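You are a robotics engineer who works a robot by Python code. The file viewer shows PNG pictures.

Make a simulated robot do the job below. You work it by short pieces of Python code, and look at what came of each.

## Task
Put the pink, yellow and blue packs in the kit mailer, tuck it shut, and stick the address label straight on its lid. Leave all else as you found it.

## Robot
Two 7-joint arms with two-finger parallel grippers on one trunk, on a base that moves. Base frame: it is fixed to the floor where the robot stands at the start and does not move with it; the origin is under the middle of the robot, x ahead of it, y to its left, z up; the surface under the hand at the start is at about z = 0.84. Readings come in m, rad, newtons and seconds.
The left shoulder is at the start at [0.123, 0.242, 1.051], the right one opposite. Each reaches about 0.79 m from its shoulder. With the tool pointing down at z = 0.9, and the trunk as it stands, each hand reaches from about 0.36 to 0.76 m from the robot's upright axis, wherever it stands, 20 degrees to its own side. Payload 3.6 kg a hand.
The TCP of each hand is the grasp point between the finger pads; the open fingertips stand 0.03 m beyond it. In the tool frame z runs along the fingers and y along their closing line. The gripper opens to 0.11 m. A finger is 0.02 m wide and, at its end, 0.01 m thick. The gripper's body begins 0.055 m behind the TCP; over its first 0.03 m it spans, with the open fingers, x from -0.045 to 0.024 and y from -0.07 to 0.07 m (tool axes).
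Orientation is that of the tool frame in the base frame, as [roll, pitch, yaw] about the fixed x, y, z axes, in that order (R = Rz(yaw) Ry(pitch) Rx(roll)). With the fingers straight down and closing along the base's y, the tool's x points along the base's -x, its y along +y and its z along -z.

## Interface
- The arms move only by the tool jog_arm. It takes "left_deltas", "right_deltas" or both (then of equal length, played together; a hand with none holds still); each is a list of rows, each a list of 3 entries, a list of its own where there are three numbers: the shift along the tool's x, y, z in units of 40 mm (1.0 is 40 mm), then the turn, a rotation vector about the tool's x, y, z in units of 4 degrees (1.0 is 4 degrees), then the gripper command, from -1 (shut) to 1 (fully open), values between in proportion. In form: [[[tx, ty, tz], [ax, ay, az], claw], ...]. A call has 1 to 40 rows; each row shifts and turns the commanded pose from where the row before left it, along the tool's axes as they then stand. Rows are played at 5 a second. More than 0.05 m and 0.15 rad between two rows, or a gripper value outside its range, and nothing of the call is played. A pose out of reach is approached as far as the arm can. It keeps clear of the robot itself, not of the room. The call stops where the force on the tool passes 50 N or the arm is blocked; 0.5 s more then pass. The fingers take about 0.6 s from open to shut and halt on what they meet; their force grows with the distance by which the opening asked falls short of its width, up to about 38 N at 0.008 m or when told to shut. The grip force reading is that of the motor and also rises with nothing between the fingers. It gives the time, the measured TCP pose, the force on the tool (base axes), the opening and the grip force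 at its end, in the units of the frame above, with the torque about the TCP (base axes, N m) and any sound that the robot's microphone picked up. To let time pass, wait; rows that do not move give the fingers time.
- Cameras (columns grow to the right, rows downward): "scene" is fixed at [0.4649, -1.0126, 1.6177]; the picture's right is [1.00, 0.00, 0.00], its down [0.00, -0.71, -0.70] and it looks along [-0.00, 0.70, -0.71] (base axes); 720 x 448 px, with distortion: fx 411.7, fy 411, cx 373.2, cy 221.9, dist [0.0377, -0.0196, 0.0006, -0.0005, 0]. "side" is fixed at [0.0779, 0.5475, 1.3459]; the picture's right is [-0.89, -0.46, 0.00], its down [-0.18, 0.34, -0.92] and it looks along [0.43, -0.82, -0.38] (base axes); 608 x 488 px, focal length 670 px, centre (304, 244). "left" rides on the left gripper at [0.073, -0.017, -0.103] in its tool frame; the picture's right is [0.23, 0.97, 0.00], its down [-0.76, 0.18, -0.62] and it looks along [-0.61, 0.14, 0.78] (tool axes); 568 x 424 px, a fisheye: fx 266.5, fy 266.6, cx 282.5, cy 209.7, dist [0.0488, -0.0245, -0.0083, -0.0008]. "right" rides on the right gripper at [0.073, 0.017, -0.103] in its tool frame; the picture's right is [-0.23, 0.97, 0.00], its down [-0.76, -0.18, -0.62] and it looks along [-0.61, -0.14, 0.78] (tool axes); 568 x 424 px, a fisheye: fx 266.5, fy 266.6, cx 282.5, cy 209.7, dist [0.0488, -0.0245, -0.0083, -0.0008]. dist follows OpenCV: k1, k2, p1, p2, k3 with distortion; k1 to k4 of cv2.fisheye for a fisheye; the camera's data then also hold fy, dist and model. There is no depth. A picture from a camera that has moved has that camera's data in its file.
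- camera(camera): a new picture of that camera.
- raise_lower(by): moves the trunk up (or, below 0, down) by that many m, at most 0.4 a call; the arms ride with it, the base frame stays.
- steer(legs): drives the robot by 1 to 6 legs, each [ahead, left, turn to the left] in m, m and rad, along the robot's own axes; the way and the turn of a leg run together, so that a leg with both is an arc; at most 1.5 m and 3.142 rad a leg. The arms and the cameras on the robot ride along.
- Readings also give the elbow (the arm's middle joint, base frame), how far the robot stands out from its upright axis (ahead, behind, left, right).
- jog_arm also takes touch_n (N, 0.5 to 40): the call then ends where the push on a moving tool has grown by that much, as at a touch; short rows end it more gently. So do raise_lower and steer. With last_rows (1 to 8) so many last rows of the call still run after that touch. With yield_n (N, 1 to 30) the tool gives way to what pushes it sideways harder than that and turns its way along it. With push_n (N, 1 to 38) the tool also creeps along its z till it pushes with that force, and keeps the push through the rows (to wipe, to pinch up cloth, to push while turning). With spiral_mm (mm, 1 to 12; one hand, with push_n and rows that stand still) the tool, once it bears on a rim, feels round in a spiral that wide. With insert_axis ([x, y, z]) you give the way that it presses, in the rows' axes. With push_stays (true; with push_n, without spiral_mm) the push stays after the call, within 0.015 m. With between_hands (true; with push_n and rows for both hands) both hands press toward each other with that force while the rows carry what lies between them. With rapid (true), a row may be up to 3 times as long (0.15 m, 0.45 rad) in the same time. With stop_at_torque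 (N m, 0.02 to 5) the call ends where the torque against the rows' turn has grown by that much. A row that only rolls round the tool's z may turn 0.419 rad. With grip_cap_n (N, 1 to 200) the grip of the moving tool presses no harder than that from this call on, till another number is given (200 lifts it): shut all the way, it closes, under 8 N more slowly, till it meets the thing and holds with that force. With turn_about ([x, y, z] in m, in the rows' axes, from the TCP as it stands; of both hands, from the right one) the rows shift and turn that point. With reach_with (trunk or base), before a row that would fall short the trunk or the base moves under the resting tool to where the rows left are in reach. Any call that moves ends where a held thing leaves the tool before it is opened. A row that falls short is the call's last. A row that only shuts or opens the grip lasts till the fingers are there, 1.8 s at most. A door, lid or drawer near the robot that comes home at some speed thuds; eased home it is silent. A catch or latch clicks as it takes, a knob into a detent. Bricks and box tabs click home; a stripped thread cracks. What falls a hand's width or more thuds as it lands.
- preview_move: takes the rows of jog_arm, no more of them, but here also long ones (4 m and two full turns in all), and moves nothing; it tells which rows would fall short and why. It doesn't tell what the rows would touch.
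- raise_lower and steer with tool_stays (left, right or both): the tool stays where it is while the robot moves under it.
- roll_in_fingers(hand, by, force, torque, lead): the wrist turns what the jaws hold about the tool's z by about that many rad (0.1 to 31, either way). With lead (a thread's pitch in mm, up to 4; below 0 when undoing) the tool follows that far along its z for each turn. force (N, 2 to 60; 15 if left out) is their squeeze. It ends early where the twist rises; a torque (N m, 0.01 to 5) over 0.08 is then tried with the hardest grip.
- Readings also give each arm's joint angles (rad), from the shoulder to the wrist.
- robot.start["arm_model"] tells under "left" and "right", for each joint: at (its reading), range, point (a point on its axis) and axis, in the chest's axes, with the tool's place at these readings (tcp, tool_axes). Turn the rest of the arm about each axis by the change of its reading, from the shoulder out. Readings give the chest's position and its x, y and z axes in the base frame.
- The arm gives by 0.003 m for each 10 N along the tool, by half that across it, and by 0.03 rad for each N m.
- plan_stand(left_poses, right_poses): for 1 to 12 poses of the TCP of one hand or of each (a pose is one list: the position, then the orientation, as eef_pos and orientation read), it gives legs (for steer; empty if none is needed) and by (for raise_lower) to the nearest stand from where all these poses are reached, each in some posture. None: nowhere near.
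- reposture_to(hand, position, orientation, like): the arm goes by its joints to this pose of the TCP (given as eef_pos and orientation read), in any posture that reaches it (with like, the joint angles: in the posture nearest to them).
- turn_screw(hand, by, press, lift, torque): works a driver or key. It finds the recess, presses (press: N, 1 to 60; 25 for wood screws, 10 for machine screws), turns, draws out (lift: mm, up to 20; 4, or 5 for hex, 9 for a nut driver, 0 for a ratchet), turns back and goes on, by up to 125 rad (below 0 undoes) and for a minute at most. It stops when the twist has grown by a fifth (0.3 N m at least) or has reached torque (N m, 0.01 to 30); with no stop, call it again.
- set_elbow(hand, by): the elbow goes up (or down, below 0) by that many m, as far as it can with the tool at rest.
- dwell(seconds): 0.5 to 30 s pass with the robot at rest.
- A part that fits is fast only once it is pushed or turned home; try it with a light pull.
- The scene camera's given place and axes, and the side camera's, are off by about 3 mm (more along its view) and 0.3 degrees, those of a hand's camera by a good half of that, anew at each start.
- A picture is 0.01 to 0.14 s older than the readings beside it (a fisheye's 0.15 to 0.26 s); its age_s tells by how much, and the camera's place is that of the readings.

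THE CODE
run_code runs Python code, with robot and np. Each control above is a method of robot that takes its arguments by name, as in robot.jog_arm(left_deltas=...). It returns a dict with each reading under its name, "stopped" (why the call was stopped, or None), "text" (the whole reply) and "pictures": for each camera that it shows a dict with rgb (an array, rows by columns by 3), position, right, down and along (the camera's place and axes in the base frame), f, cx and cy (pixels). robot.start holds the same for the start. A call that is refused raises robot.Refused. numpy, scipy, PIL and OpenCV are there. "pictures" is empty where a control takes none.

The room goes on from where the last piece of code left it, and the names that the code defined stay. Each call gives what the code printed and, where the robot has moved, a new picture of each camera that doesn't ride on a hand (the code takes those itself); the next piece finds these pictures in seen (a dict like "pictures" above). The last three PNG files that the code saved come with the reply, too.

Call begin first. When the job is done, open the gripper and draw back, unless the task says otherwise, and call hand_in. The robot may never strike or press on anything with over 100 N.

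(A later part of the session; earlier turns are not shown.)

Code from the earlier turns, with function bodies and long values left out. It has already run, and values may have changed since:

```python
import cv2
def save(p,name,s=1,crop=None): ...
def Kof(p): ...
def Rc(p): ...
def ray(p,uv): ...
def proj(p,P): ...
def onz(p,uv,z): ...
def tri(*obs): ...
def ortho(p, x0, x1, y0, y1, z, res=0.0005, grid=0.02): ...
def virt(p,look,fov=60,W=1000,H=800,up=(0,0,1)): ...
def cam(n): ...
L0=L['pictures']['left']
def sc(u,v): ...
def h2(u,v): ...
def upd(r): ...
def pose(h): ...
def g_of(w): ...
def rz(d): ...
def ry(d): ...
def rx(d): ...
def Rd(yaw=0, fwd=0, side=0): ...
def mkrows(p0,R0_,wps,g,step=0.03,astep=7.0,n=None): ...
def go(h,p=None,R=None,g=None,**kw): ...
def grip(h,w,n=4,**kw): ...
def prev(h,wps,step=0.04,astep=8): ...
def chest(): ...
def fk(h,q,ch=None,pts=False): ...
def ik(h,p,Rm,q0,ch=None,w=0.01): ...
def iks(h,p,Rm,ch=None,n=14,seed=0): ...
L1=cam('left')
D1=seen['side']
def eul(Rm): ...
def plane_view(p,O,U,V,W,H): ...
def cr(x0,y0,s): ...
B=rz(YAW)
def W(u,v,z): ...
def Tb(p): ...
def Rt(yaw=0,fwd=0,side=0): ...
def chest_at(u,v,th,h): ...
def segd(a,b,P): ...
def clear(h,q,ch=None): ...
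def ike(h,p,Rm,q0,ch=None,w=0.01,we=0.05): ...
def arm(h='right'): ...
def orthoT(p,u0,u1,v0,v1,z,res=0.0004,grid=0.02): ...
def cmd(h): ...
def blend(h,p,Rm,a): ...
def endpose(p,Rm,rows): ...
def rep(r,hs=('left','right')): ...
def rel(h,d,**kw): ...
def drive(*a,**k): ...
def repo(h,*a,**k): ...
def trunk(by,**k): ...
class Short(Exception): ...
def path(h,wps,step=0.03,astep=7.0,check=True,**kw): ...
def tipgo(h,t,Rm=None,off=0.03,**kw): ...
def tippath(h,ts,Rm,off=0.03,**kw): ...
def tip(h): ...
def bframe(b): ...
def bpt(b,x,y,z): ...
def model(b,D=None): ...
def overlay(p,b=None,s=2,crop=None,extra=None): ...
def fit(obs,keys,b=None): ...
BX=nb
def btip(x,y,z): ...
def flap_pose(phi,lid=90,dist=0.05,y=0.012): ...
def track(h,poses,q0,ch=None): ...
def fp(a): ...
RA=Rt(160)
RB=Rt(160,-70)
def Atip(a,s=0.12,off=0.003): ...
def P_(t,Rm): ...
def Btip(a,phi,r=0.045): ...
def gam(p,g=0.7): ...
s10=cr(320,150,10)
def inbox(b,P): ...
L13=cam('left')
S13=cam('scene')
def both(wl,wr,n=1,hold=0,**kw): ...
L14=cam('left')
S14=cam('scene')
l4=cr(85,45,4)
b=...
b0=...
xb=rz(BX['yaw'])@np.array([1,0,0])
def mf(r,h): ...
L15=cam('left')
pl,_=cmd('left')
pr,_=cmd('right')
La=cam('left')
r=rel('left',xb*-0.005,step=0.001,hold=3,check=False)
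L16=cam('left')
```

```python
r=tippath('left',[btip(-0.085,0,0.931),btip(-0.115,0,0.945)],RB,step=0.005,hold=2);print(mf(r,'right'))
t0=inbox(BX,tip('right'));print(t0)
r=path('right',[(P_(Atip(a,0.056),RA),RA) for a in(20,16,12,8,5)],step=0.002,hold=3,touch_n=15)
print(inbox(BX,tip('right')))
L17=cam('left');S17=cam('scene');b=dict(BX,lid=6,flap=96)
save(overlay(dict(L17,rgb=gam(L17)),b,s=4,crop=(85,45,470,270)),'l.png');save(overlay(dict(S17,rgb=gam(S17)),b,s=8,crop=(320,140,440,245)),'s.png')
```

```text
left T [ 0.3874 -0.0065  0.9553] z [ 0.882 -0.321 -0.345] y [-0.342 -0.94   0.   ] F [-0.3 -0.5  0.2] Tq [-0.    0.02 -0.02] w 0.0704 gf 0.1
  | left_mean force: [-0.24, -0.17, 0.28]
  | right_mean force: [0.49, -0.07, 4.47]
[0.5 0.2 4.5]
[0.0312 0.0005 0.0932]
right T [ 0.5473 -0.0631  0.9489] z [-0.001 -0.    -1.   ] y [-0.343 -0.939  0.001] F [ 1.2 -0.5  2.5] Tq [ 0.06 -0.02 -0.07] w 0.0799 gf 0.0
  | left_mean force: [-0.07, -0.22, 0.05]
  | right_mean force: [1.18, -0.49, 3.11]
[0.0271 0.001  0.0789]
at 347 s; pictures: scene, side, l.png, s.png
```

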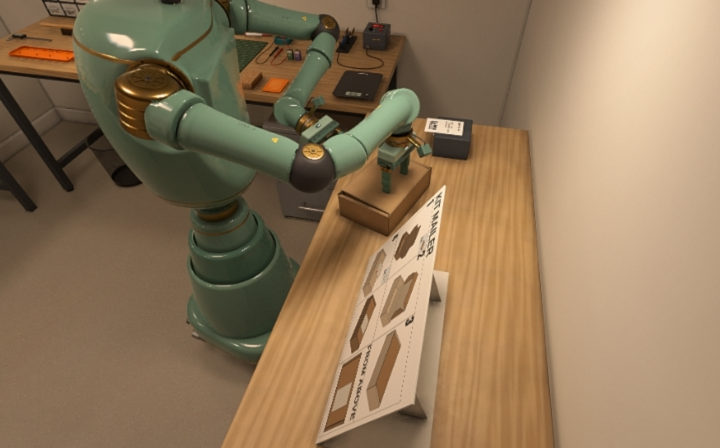

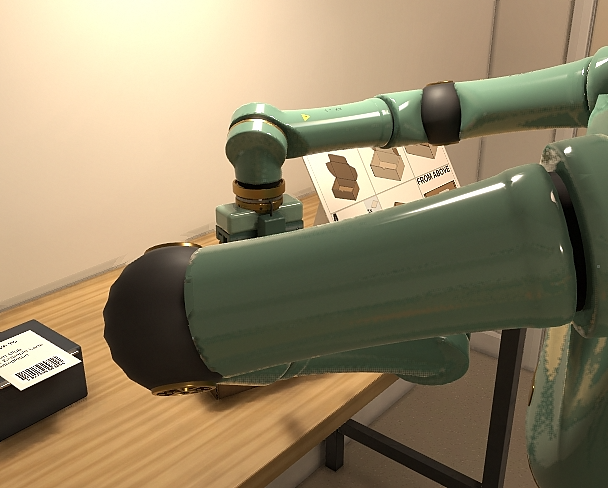

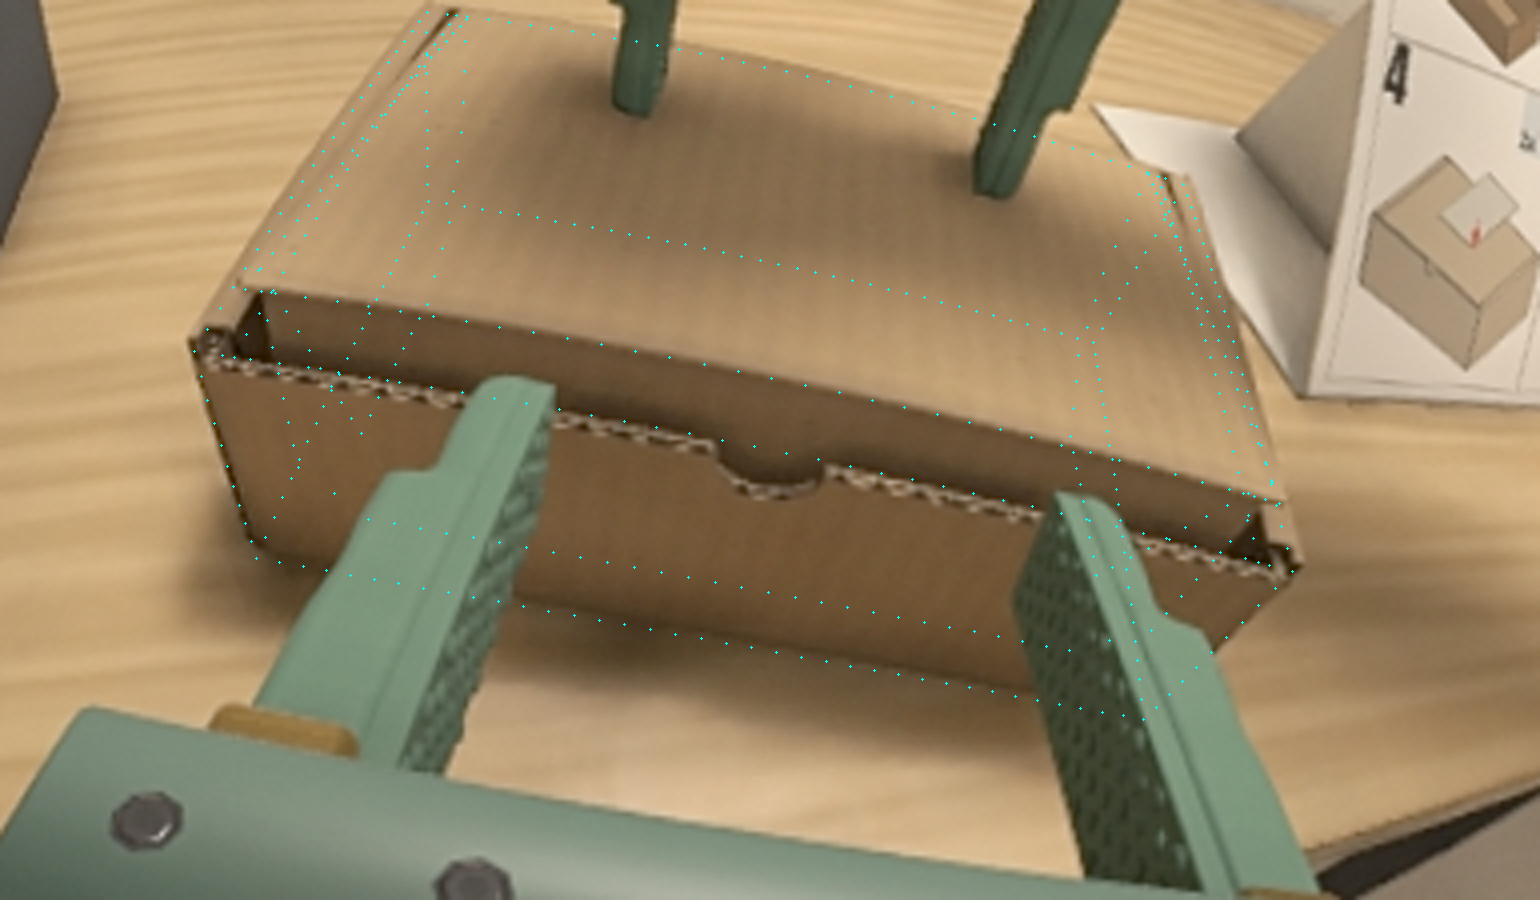

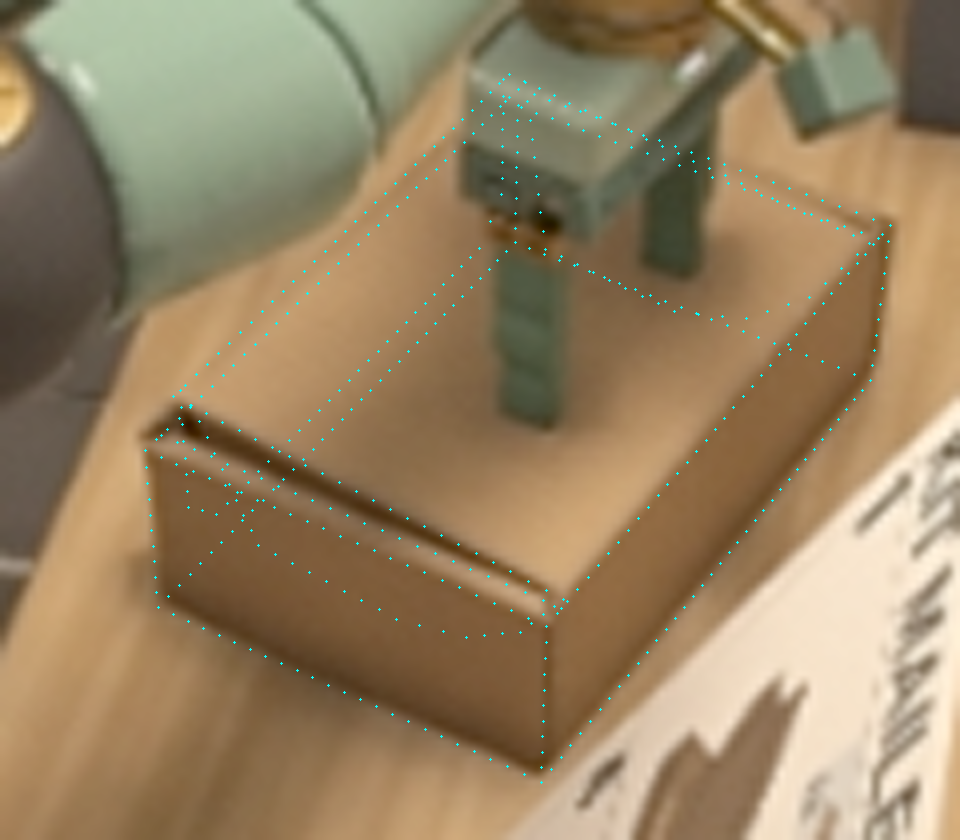

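```python
r=path('right',[(P_(Atip(6.5,0.058),RA),RA),(P_(Atip(6.5,0.135),RA),RA)],step=0.008,hold=2)
r=path('right',[(P_(btip(-0.052,0,0.902),RA),RA)],step=0.0015,hold=3,touch_n=9)
print(r['text'][-600:]);print(inbox(BX,tip('right')))
L18=cam('left');S18=cam('scene');b=dict(BX,lid=0,flap=90)
save(gam(L18),'l.png',4,(85,45,470,270));save(gam(S18),'s.png',8,(320,140,440,245))
```

```text
right T [ 0.4738 -0.0387  0.9572] z [-0.002 -0.003 -1.   ] y [-0.343 -0.939  0.004] F [-0.  -0.8  0.2] Tq [-0.03  0.03 -0.01] w 0.08 gf 0.0
  | left_mean force: [0.01, 0.17, -0.12]
  | right_mean force: [-0.08, -0.13, 0.06]
right T [ 0.4736 -0.0378  0.9394] z [ 0.001 -0.001 -1.   ] y [-0.343 -0.939  0.001] F [ 1.  -0.6  2.1] Tq [ 0.09 -0.1  -0.06] w 0.08 gf 0.1
  STOPPED: stopped in row 16 (right hand): the force on the tool changed by as much as was asked; the commanded pose now lies on the row's line, as far along as the tool got
ight_joint angles: [1.347, 0.384, -1.433, 1.642, -2.52, 1.953, 1.204]
right_elbow: [0.3454, -0.4053, 1.1299]
right joints allow a turn about the tool's z of: [1.92, -4.538]
trunk travel left (down, up): [-0.342, 0.421]
robot x, y, heading: [-0.014, -0.0862, 0.047]
stands out: [0.542, 0.295, 0.398, 0.396]
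chest position: [0.0248, -0.0863, 1.2273]
chest axes: [[0.9925, 0.0466, -0.1127], [-0.0469, 0.9989, 0.0], [0.1126, 0.0052, 0.9936]]
stopped in row 16 (right hand): the force on the tool changed by as much as was asked; the commanded pose now lies on the row's line, as far along as the tool got
[-0.0507 -0.0003  0.0694]
at 354 s; pictures: scene, side, l.png, s.png
```

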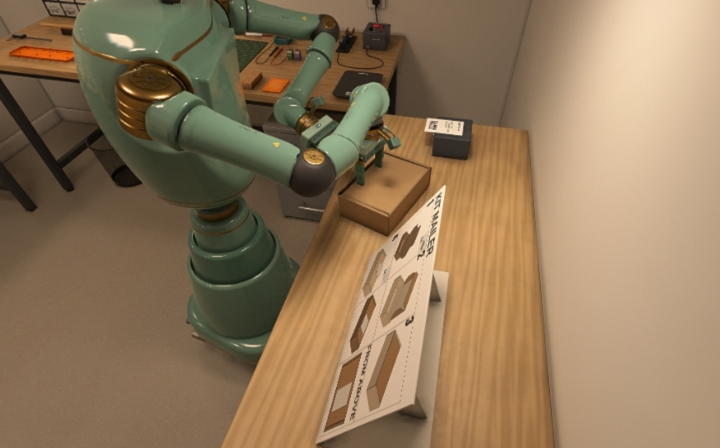

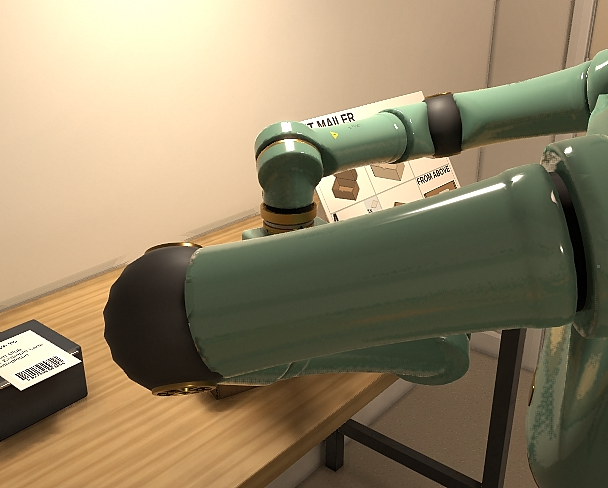

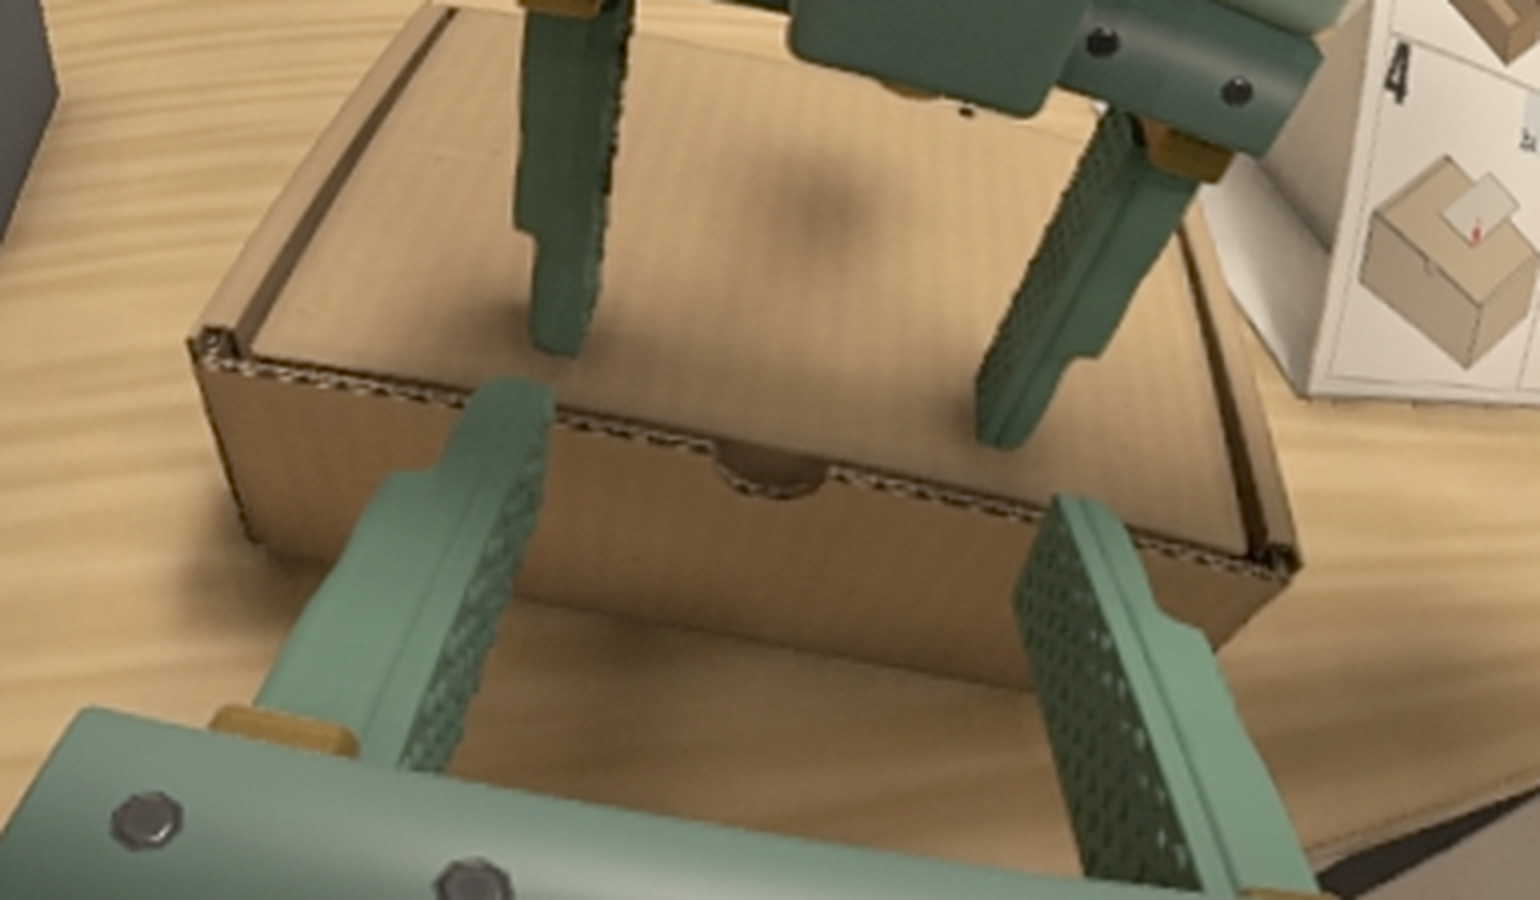

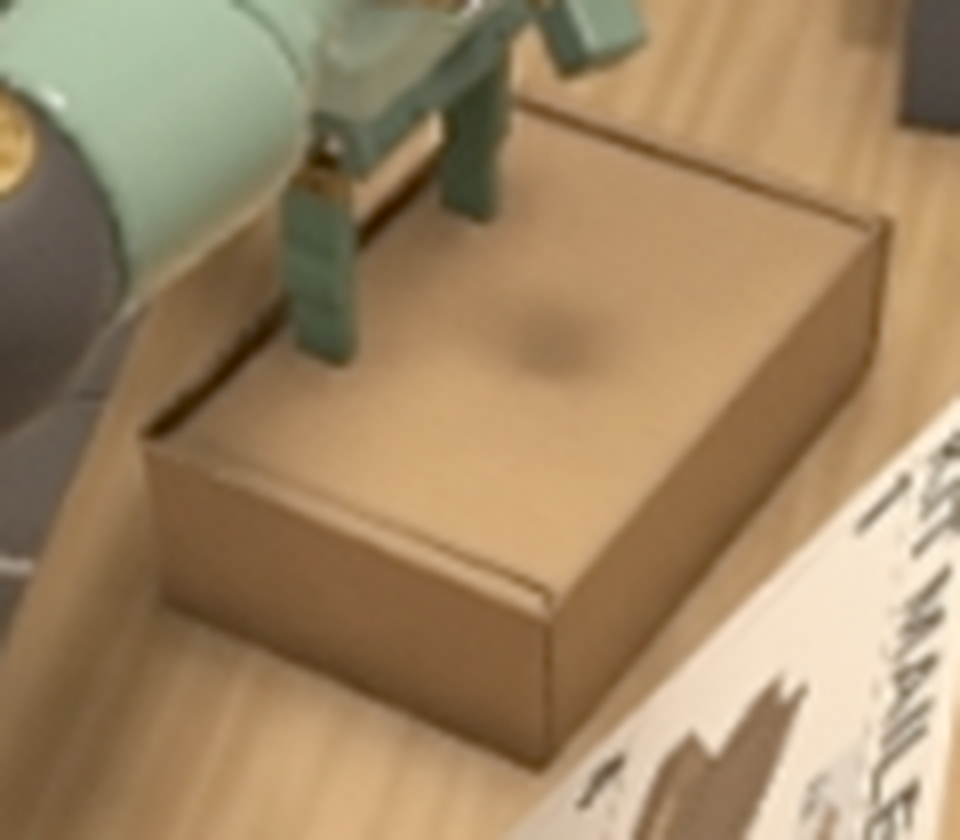

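```python
r=rel('right',(0,0,0.012),step=0.002)
r=rel('right',(0,0,0.07),step=0.02)
r=upd(robot.dwell(seconds=5))
L19=cam('left');S19=cam('scene');R27=cam('right')
save(gam(L19),'l.png',4,(85,25,470,270));save(gam(S19),'s.png',8,(320,140,440,245));save(overlay(R27,dict(BX,lid=0,flap=90)),'r.png')
```

```text
right T [ 0.4735 -0.0377  0.9517] z [-0.002 -0.003 -1.   ] y [-0.343 -0.939  0.004] F [-0.   1.   0.9] Tq [ 0.01 -0.03 -0.01] w 0.08 gf 0.0
right T [ 0.4724 -0.0381  1.0219] z [-0.002 -0.002 -1.   ] y [-0.343 -0.939  0.003] F [-0.2 -1.  -0.4] Tq [-0.01 -0.02  0.02] w 0.08 gf 0.1
at 362 s; pictures: scene, side, l.png, s.png, r.png
```

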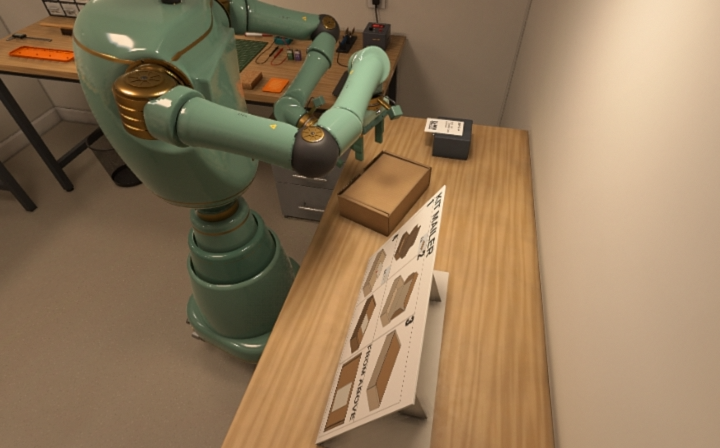

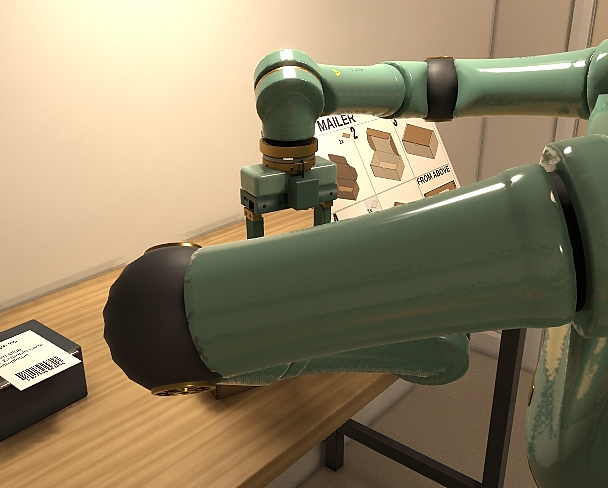

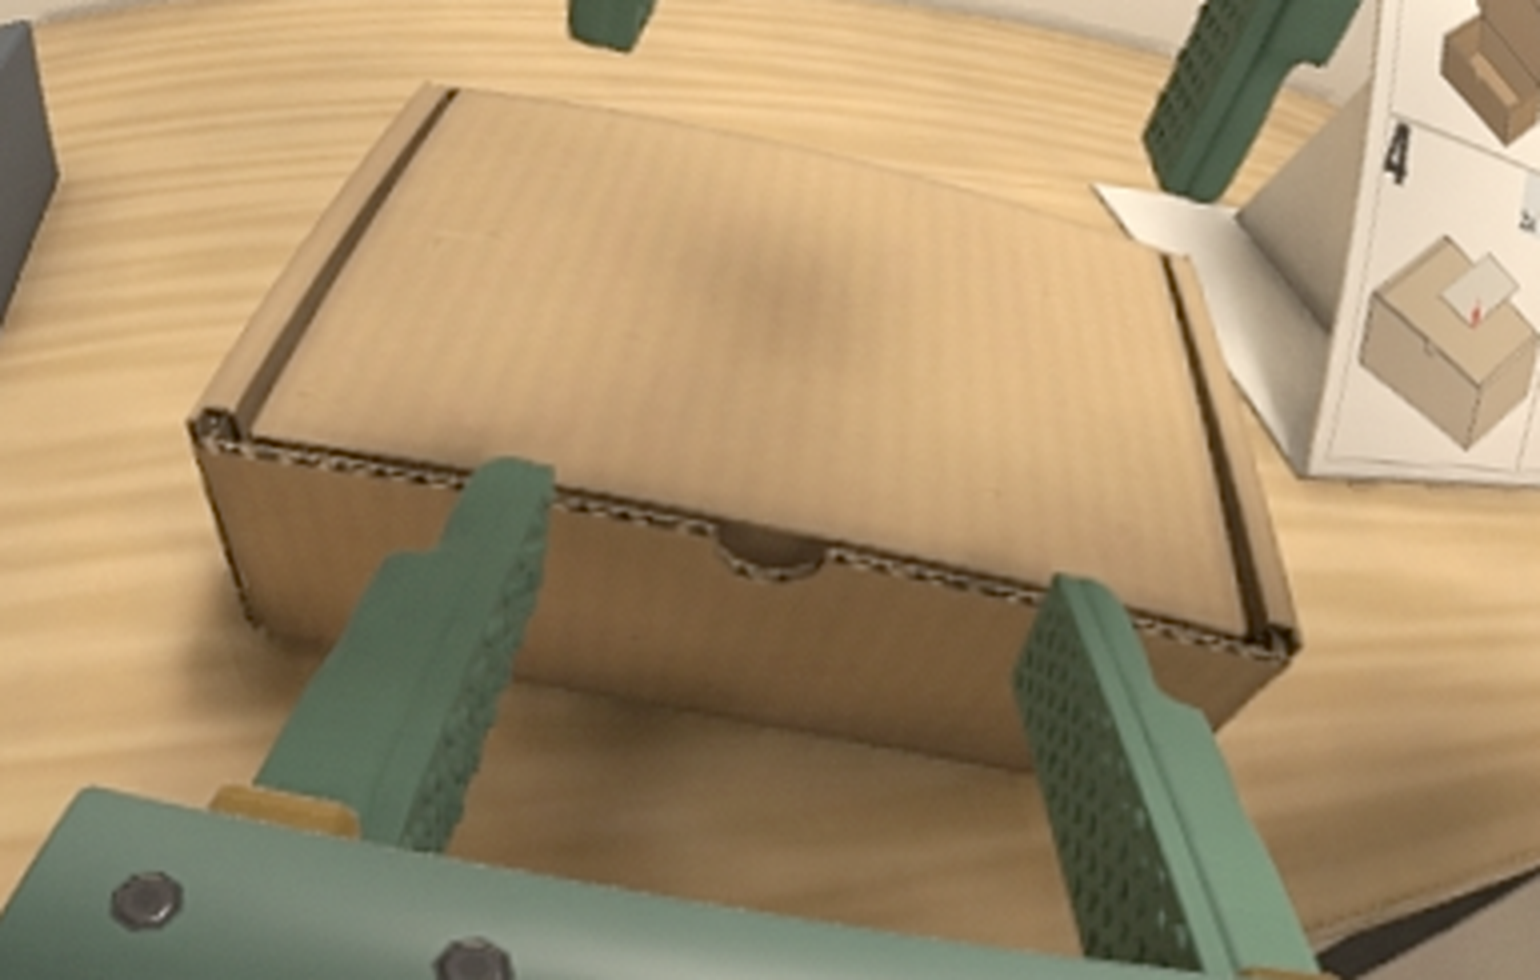

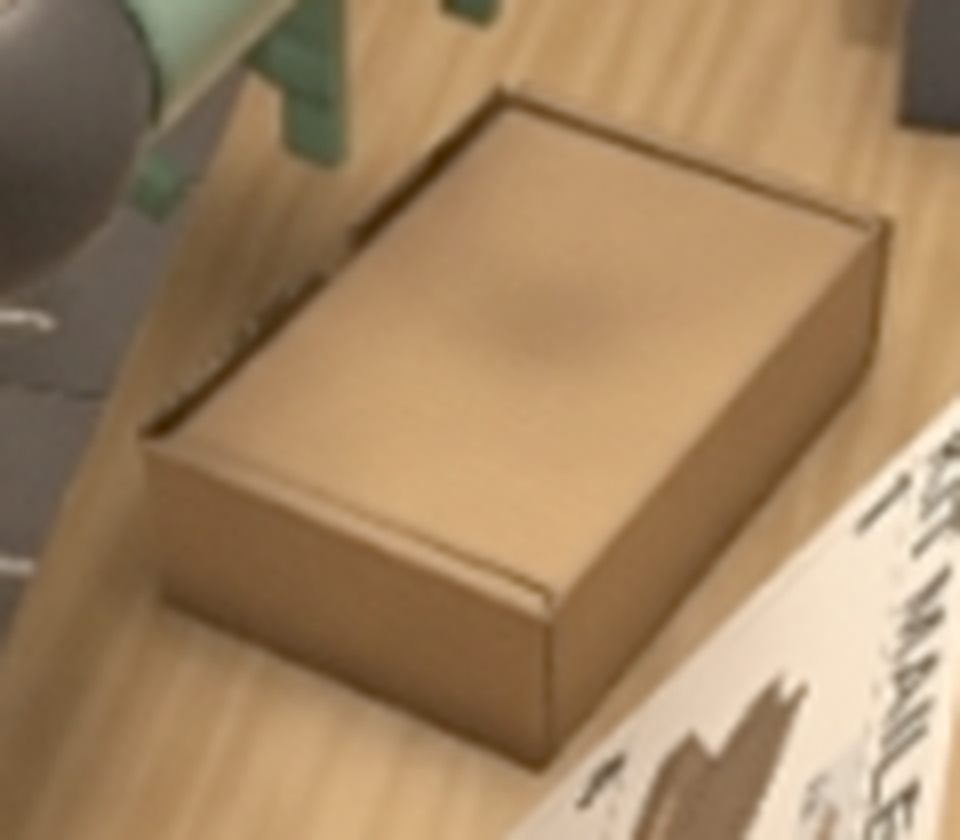

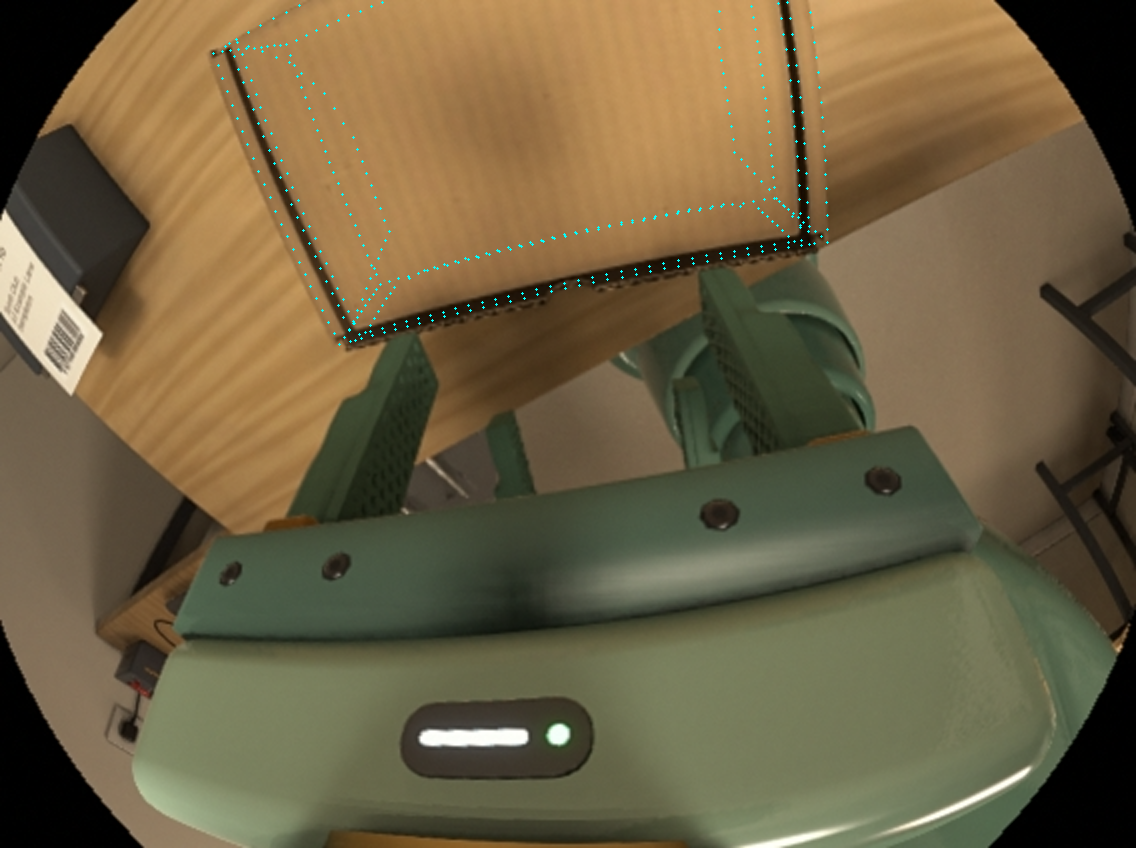

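```python
BX.update(lid=-1,flap=88)
r=go('right',W(0.50,-0.12,1.10),RA)
RV=Rt(180,-65)
r=path('left',[(P_((0.40,0.06,0.97),RB),RB),(P_((0.52,0.236,0.95),RV),RV,1)]);arm('left')
L20=cam('left');save(L20,'l.png',2)
save(orthoT(L20,0.55,0.75,0.13,0.34,0.9155,res=0.0002),'o.png')
save(D1,'d.png',8,(0,305,110,445))
```

```text
right T [ 0.4982 -0.1192  1.0999] z [-0.     0.003 -1.   ] y [-0.342 -0.94  -0.003] F [ 0.1 -0.2  0.2] Tq [ 0.   -0.01 -0.01] w 0.08 gf 0.0
left T [0.4959 0.2366 0.9608] z [ 0.905 -0.002 -0.425] y [-0.002 -1.     0.001] F [-0.9  0.2 -0.2] Tq [ 0.01  0.02 -0.01] w 0.1101 gf 0.1
q [1.642, 0.815, -2.168, 1.974, 0.098, -1.018, -0.923] elbow [0.1683 0.4237 1.2028] clear 0.316 tcp [0.4959 0.2366 0.9608]
at 366 s; pictures: scene, side, l.png, o.png, d.png
```

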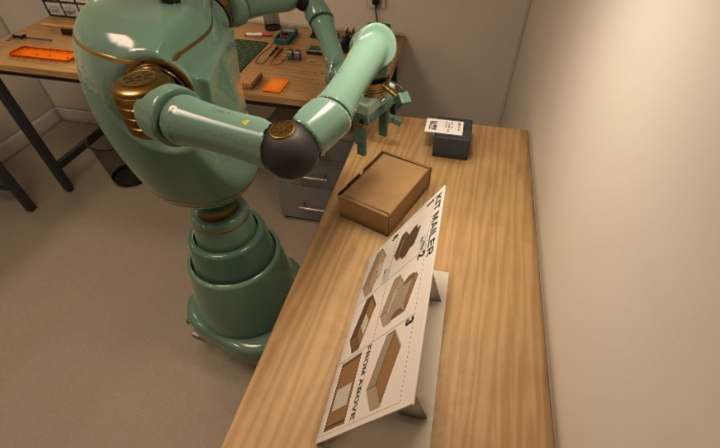

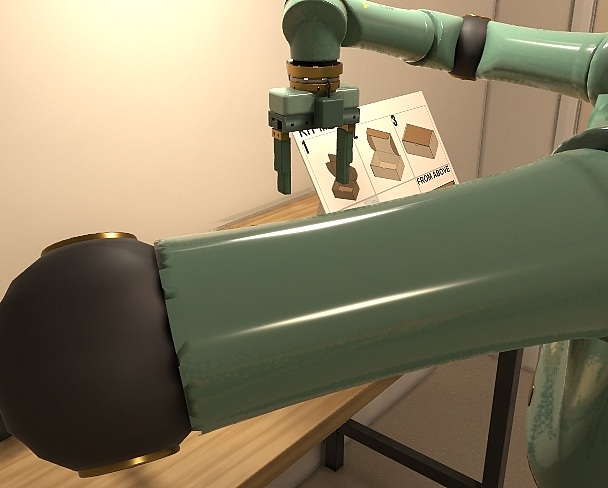

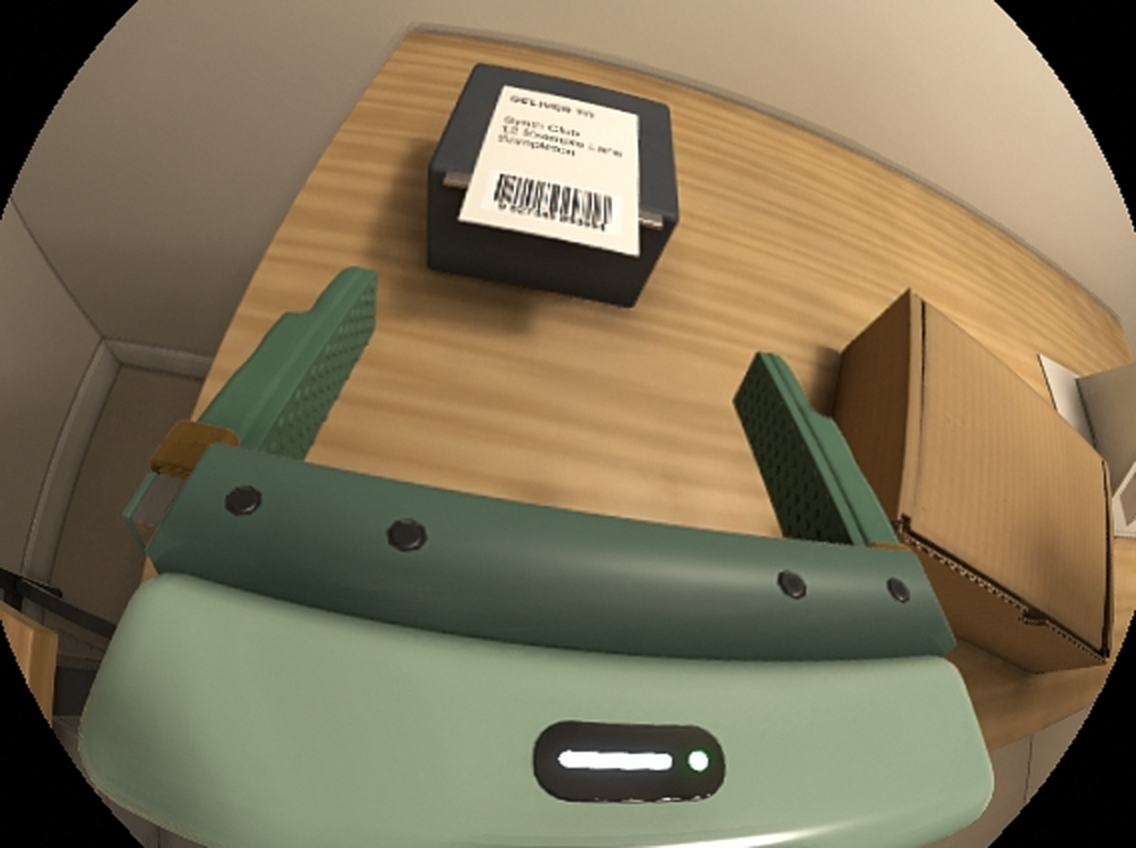

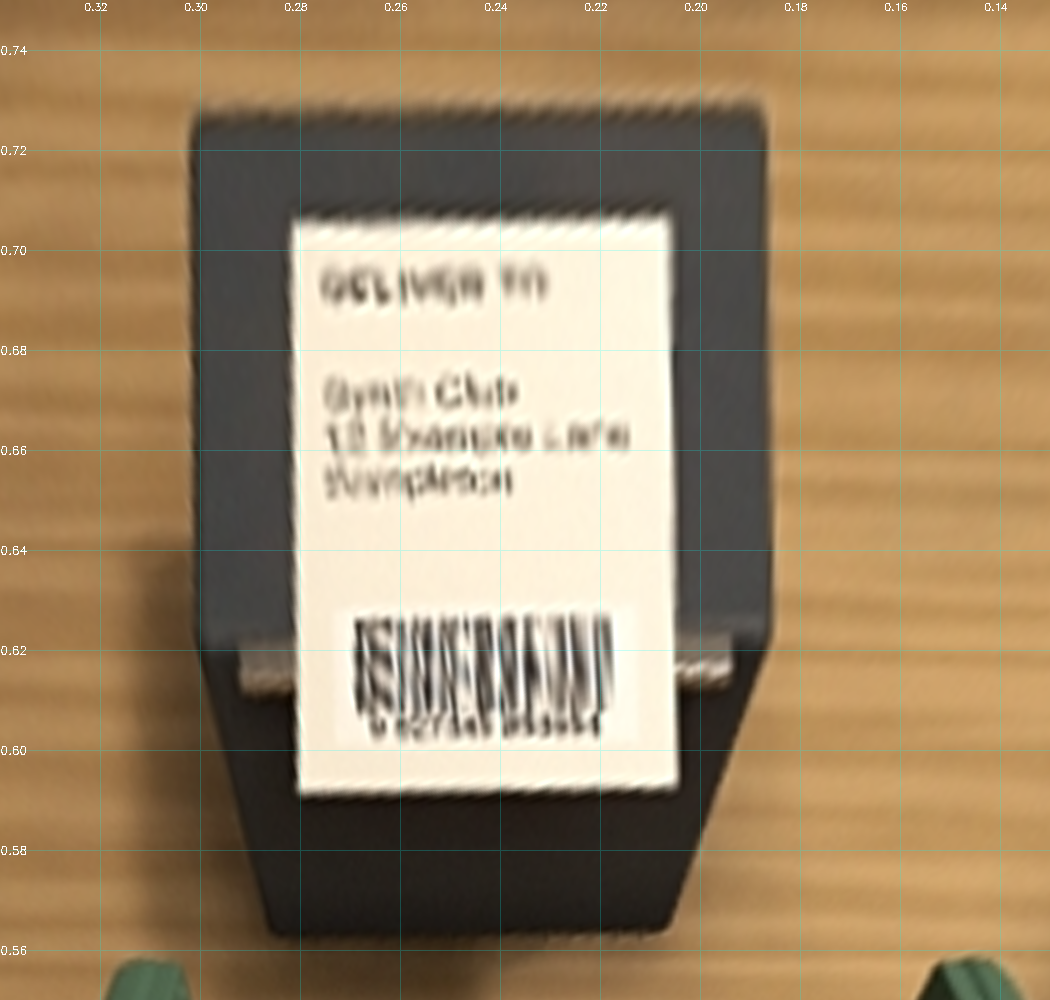

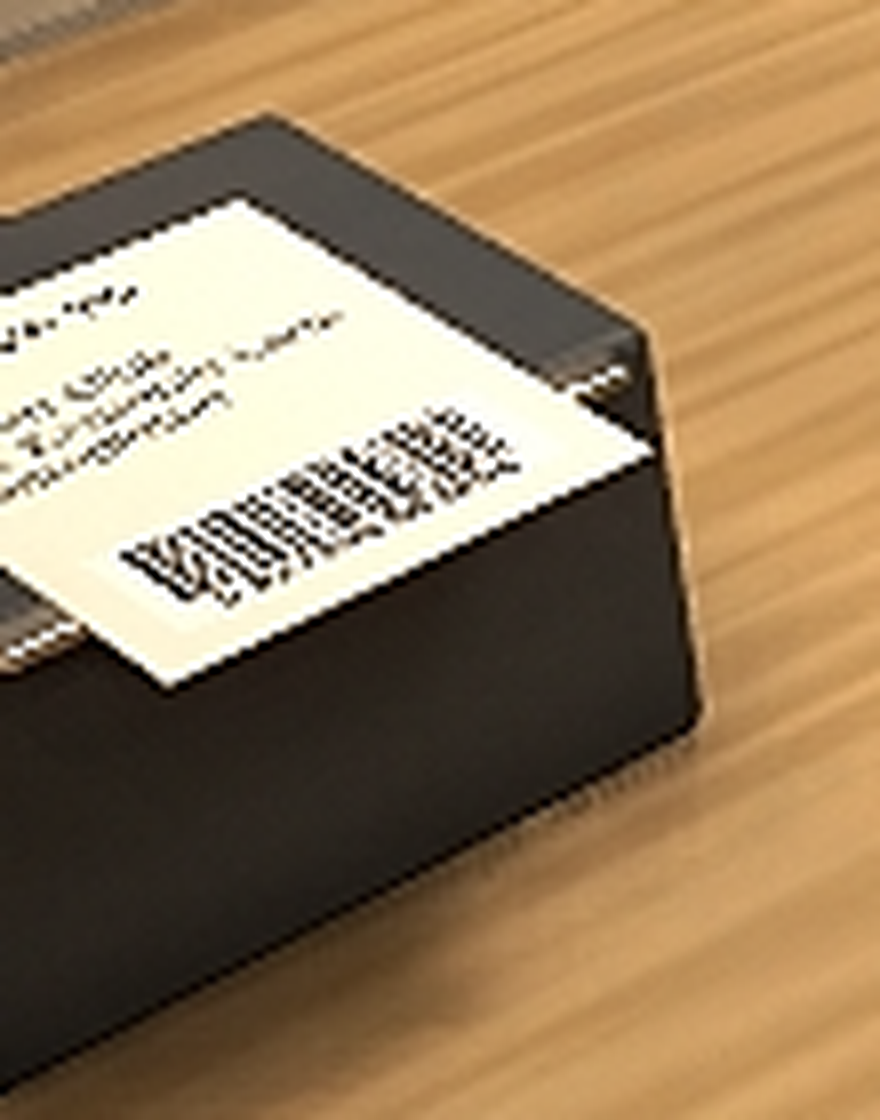

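```python
d8=cr(0,305,8)
for nm,o in dict(NL=[(L20,h2(459,221)),(D1,d8(168,688)),(L0,h2(523,416))],NR=[(L20,h2(639,256)),(D1,d8(657,452)),(L0,h2(405,376))],FR=[(L20,h2(638,114)),(D1,d8(240,197)),(L1,h2(421,362))]).items():
    x,e=tri(*o);print(nm,Tb(x),e)
def RG(yaw,pitch): return B@rz(yaw)@ry(pitch-90)@Rd(270)
print(Tb(RG(0,4)[:,0]),Tb(RG(0,4)[:,1]),Tb(RG(0,4)[:,2]))
r=path('left',[(P_((0.53,0.241,0.97),RG(0.5,15)),RG(0.5,15),g_of(0.03)),(P_((0.555,0.241,0.93),RG(0.5,4)),RG(0.5,4))],step=0.015);arm('left')
r=path('left',[(P_((0.565,0.241,0.9155),RG(0.5,4)),RG(0.5,4))],step=0.005,touch_n=4);arm('left')
L21=cam('left');save(L21,'l.png',2)
```

```text
NL [0.5894 0.2768 0.9172] [3.3, 0.7, 2.3]
NR [0.5926 0.2006 0.9158] [4.5, 1.4, 1.9]
FR [0.7054 0.2029 0.9181] [3.2, 2.0, 0.7]
[0. 1. 0.] [ 0.0698 -0.      0.9976] [ 0.9976 -0.     -0.0698]
left T [0.5238 0.2404 0.931 ] z [ 0.998  0.007 -0.068] y [0.068 0.001 0.998] F [-0.2 -0.1 -0.8] Tq [0.01 0.   0.  ] w 0.0337 gf 0.1
q [0.96, 0.778, -1.518, 1.681, -0.642, -0.923, 0.719] elbow [0.1253 0.3975 1.065 ] clear 0.319 tcp [0.5238 0.2404 0.931 ]
left T [0.5365 0.2402 0.9185] z [ 0.998  0.006 -0.068] y [0.068 0.003 0.998] F [-0.2 -0.   0.8] Tq [ 0.01  0.02 -0.03] w 0.03 gf 0.0
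q [0.951, 0.735, -1.515, 1.595, -0.693, -0.894, 0.759] elbow [0.1321 0.39   1.0564] clear 0.315 tcp [0.5365 0.2402 0.9185]
at 371 s; pictures: scene, side, l.png
```

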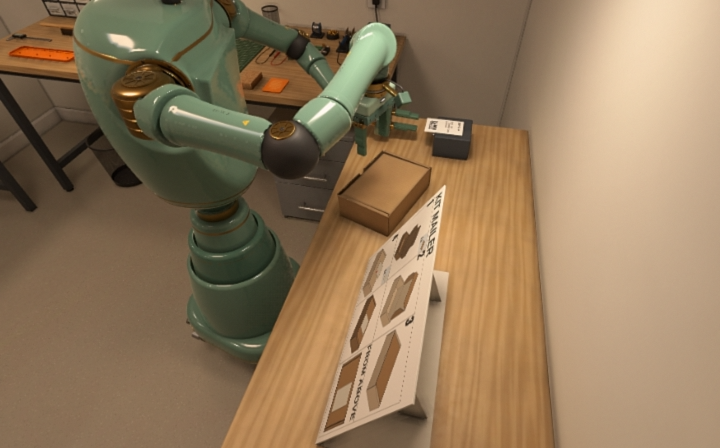

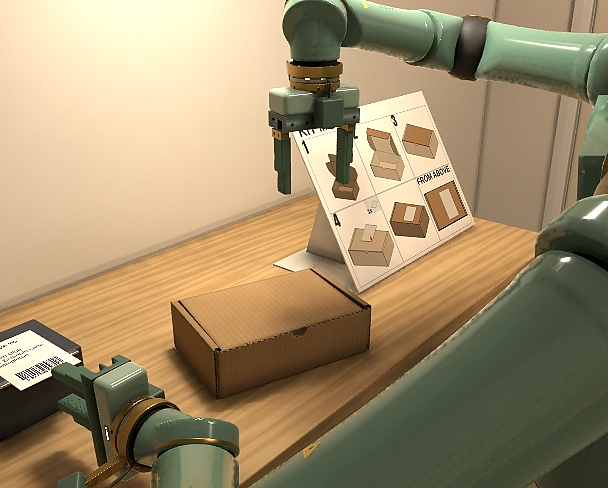

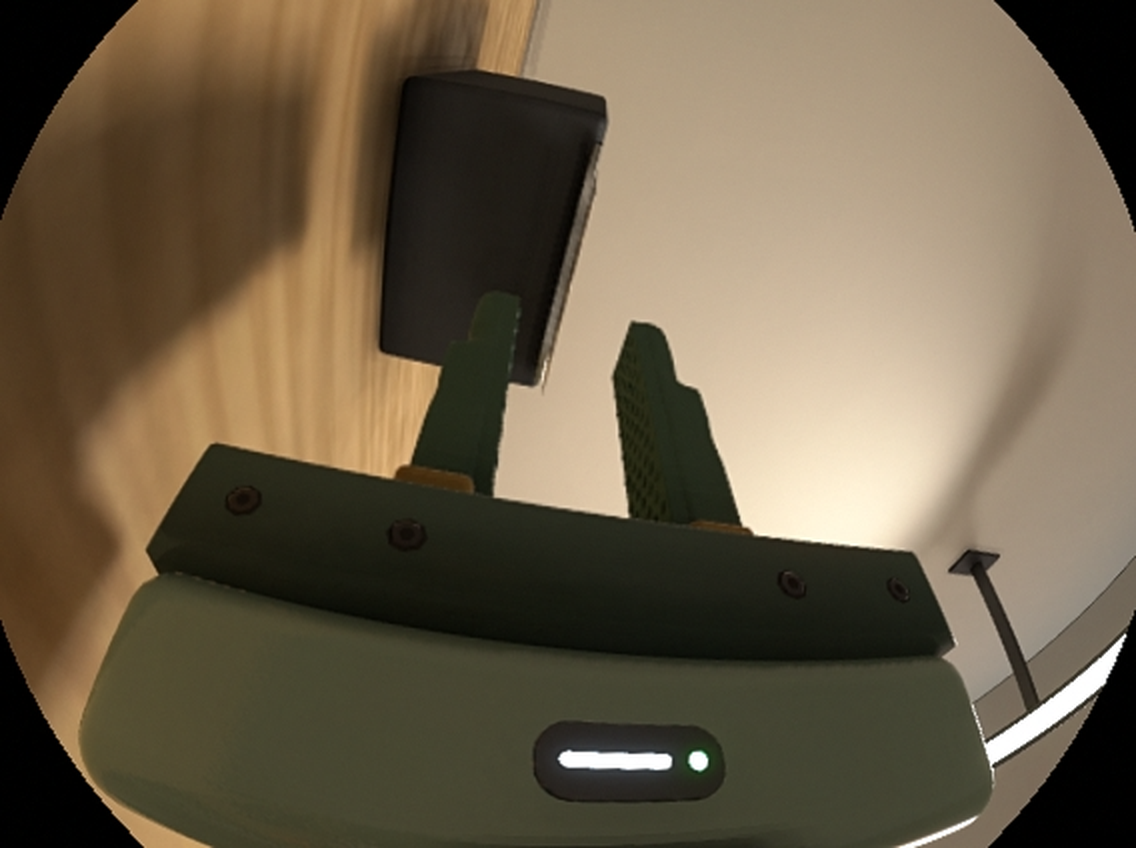

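```python
p,Rm=pose('left')
im=cv2.resize(gam(L21,0.6)[60:230,220:360],None,fx=7,fy=7,interpolation=cv2.INTER_CUBIC)
def mark(im,pic,P,x0,y0,s,c=(0,255,255),r=2):
    for u,v in np.atleast_2d(proj(pic,P)): cv2.circle(im,(int(round((u-x0+.5)*s-.5)),int(round((v-y0+.5)*s-.5))),r,c,-1)
mark(im,L21,[p+Rm@np.array([x,y,0.03]) for x in(-.01,.01) for y in(-.015,.015,0)],220,60,7)
mark(im,L21,[W(0.591,v,0.9155) for v in np.linspace(0.2025,0.2785,9)],220,60,7,(255,0,0))
save(im,'l.png')
for uv in[(597,180),(542,392)]:
    d=Tb(ray(L21,h2(*uv)));o=Tb(L21['position']);print(o+d*(0.591-o[0])/d[0])
```

```text
[0.591  0.2795 0.9146]
[0.591  0.2003 0.915 ]
at 371 s; pictures: l.png
```

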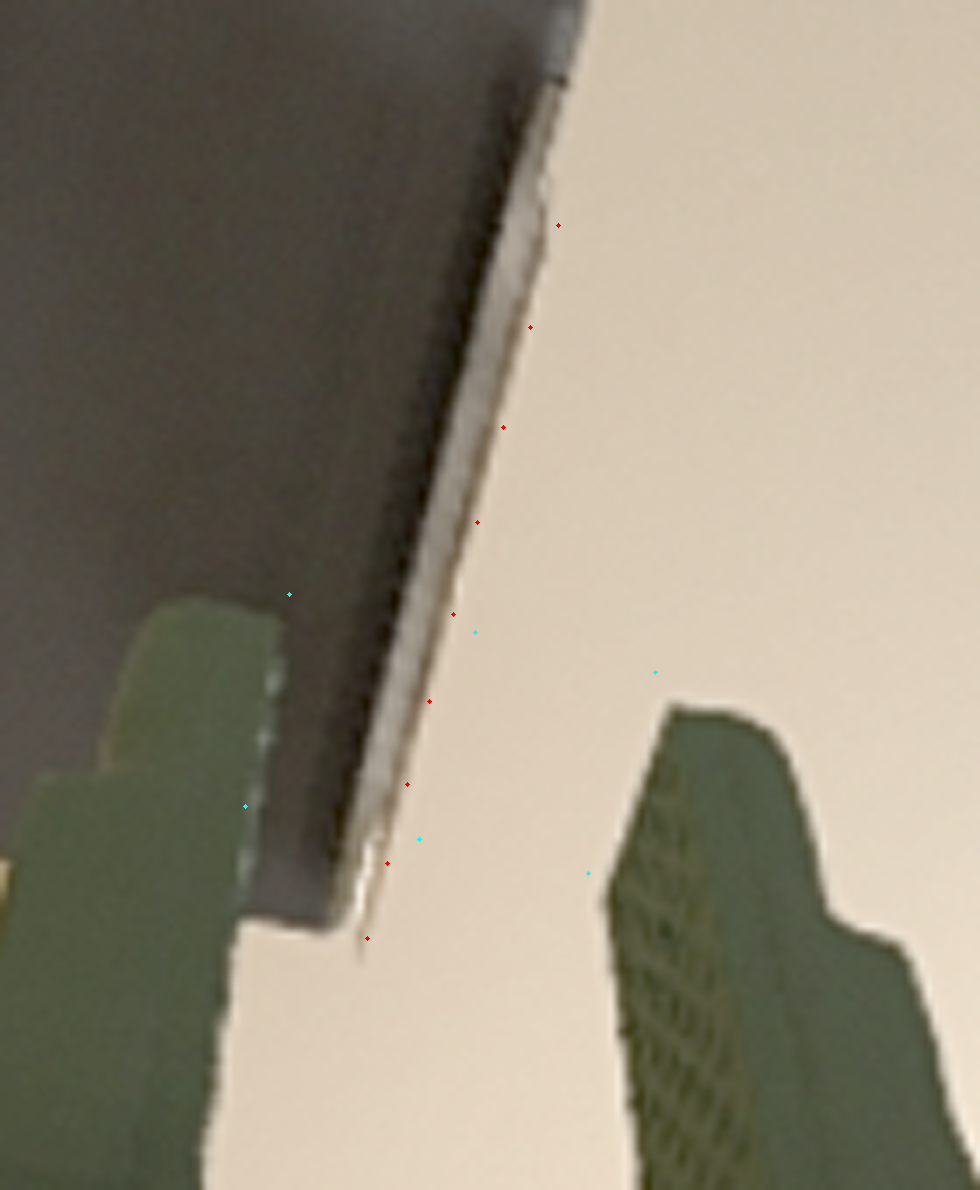

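```python
RGl=RG(0.5,3)
r=path('left',[(P_((0.6085,0.240,0.9146),RGl),RGl)],step=0.004,touch_n=3,alpha=0.5);print(tip('left'))
r=path('left',[(P_((0.6085,0.240,0.9146),RGl),RGl)],alpha=0.5,hold=1);print(tip('left'))
r=grip('left',0.008,n=4)
La=cam('left');save(gam(La,0.6),'la.png',6,(210,50,370,240))
save(cam('side'),'d.png',6,(0,300,160,460));save(cam('scene'),'s.png',10,(390,95,480,165))
```

```text
left T [0.5792 0.2402 0.9165] z [ 0.999  0.015 -0.052] y [0.052 0.001 0.999] F [-0.3 -0.3 -0.1] Tq [-0.    0.01  0.  ] w 0.03 gf 0.0
[0.6092 0.2407 0.9149]
left T [0.579  0.2402 0.9163] z [ 0.998  0.017 -0.052] y [0.052 0.001 0.999] F [ 0.3 -0.9  0.6] Tq [-0.04  0.02 -0.03] w 0.03 gf 0.2
[0.609  0.2407 0.9147]
left T [0.5775 0.2409 0.9162] z [ 0.999  0.008 -0.053] y [0.053 0.001 0.999] F [ 0.5 -0.1  0.9] Tq [0.   0.03 0.02] w 0.01 gf 0.1
  | left_mean force: [0.0, -0.07, -0.05]
  | right_mean force: [0.02, -0.04, -0.02]
at 377 s; pictures: scene, side, la.png, d.png, s.png
```

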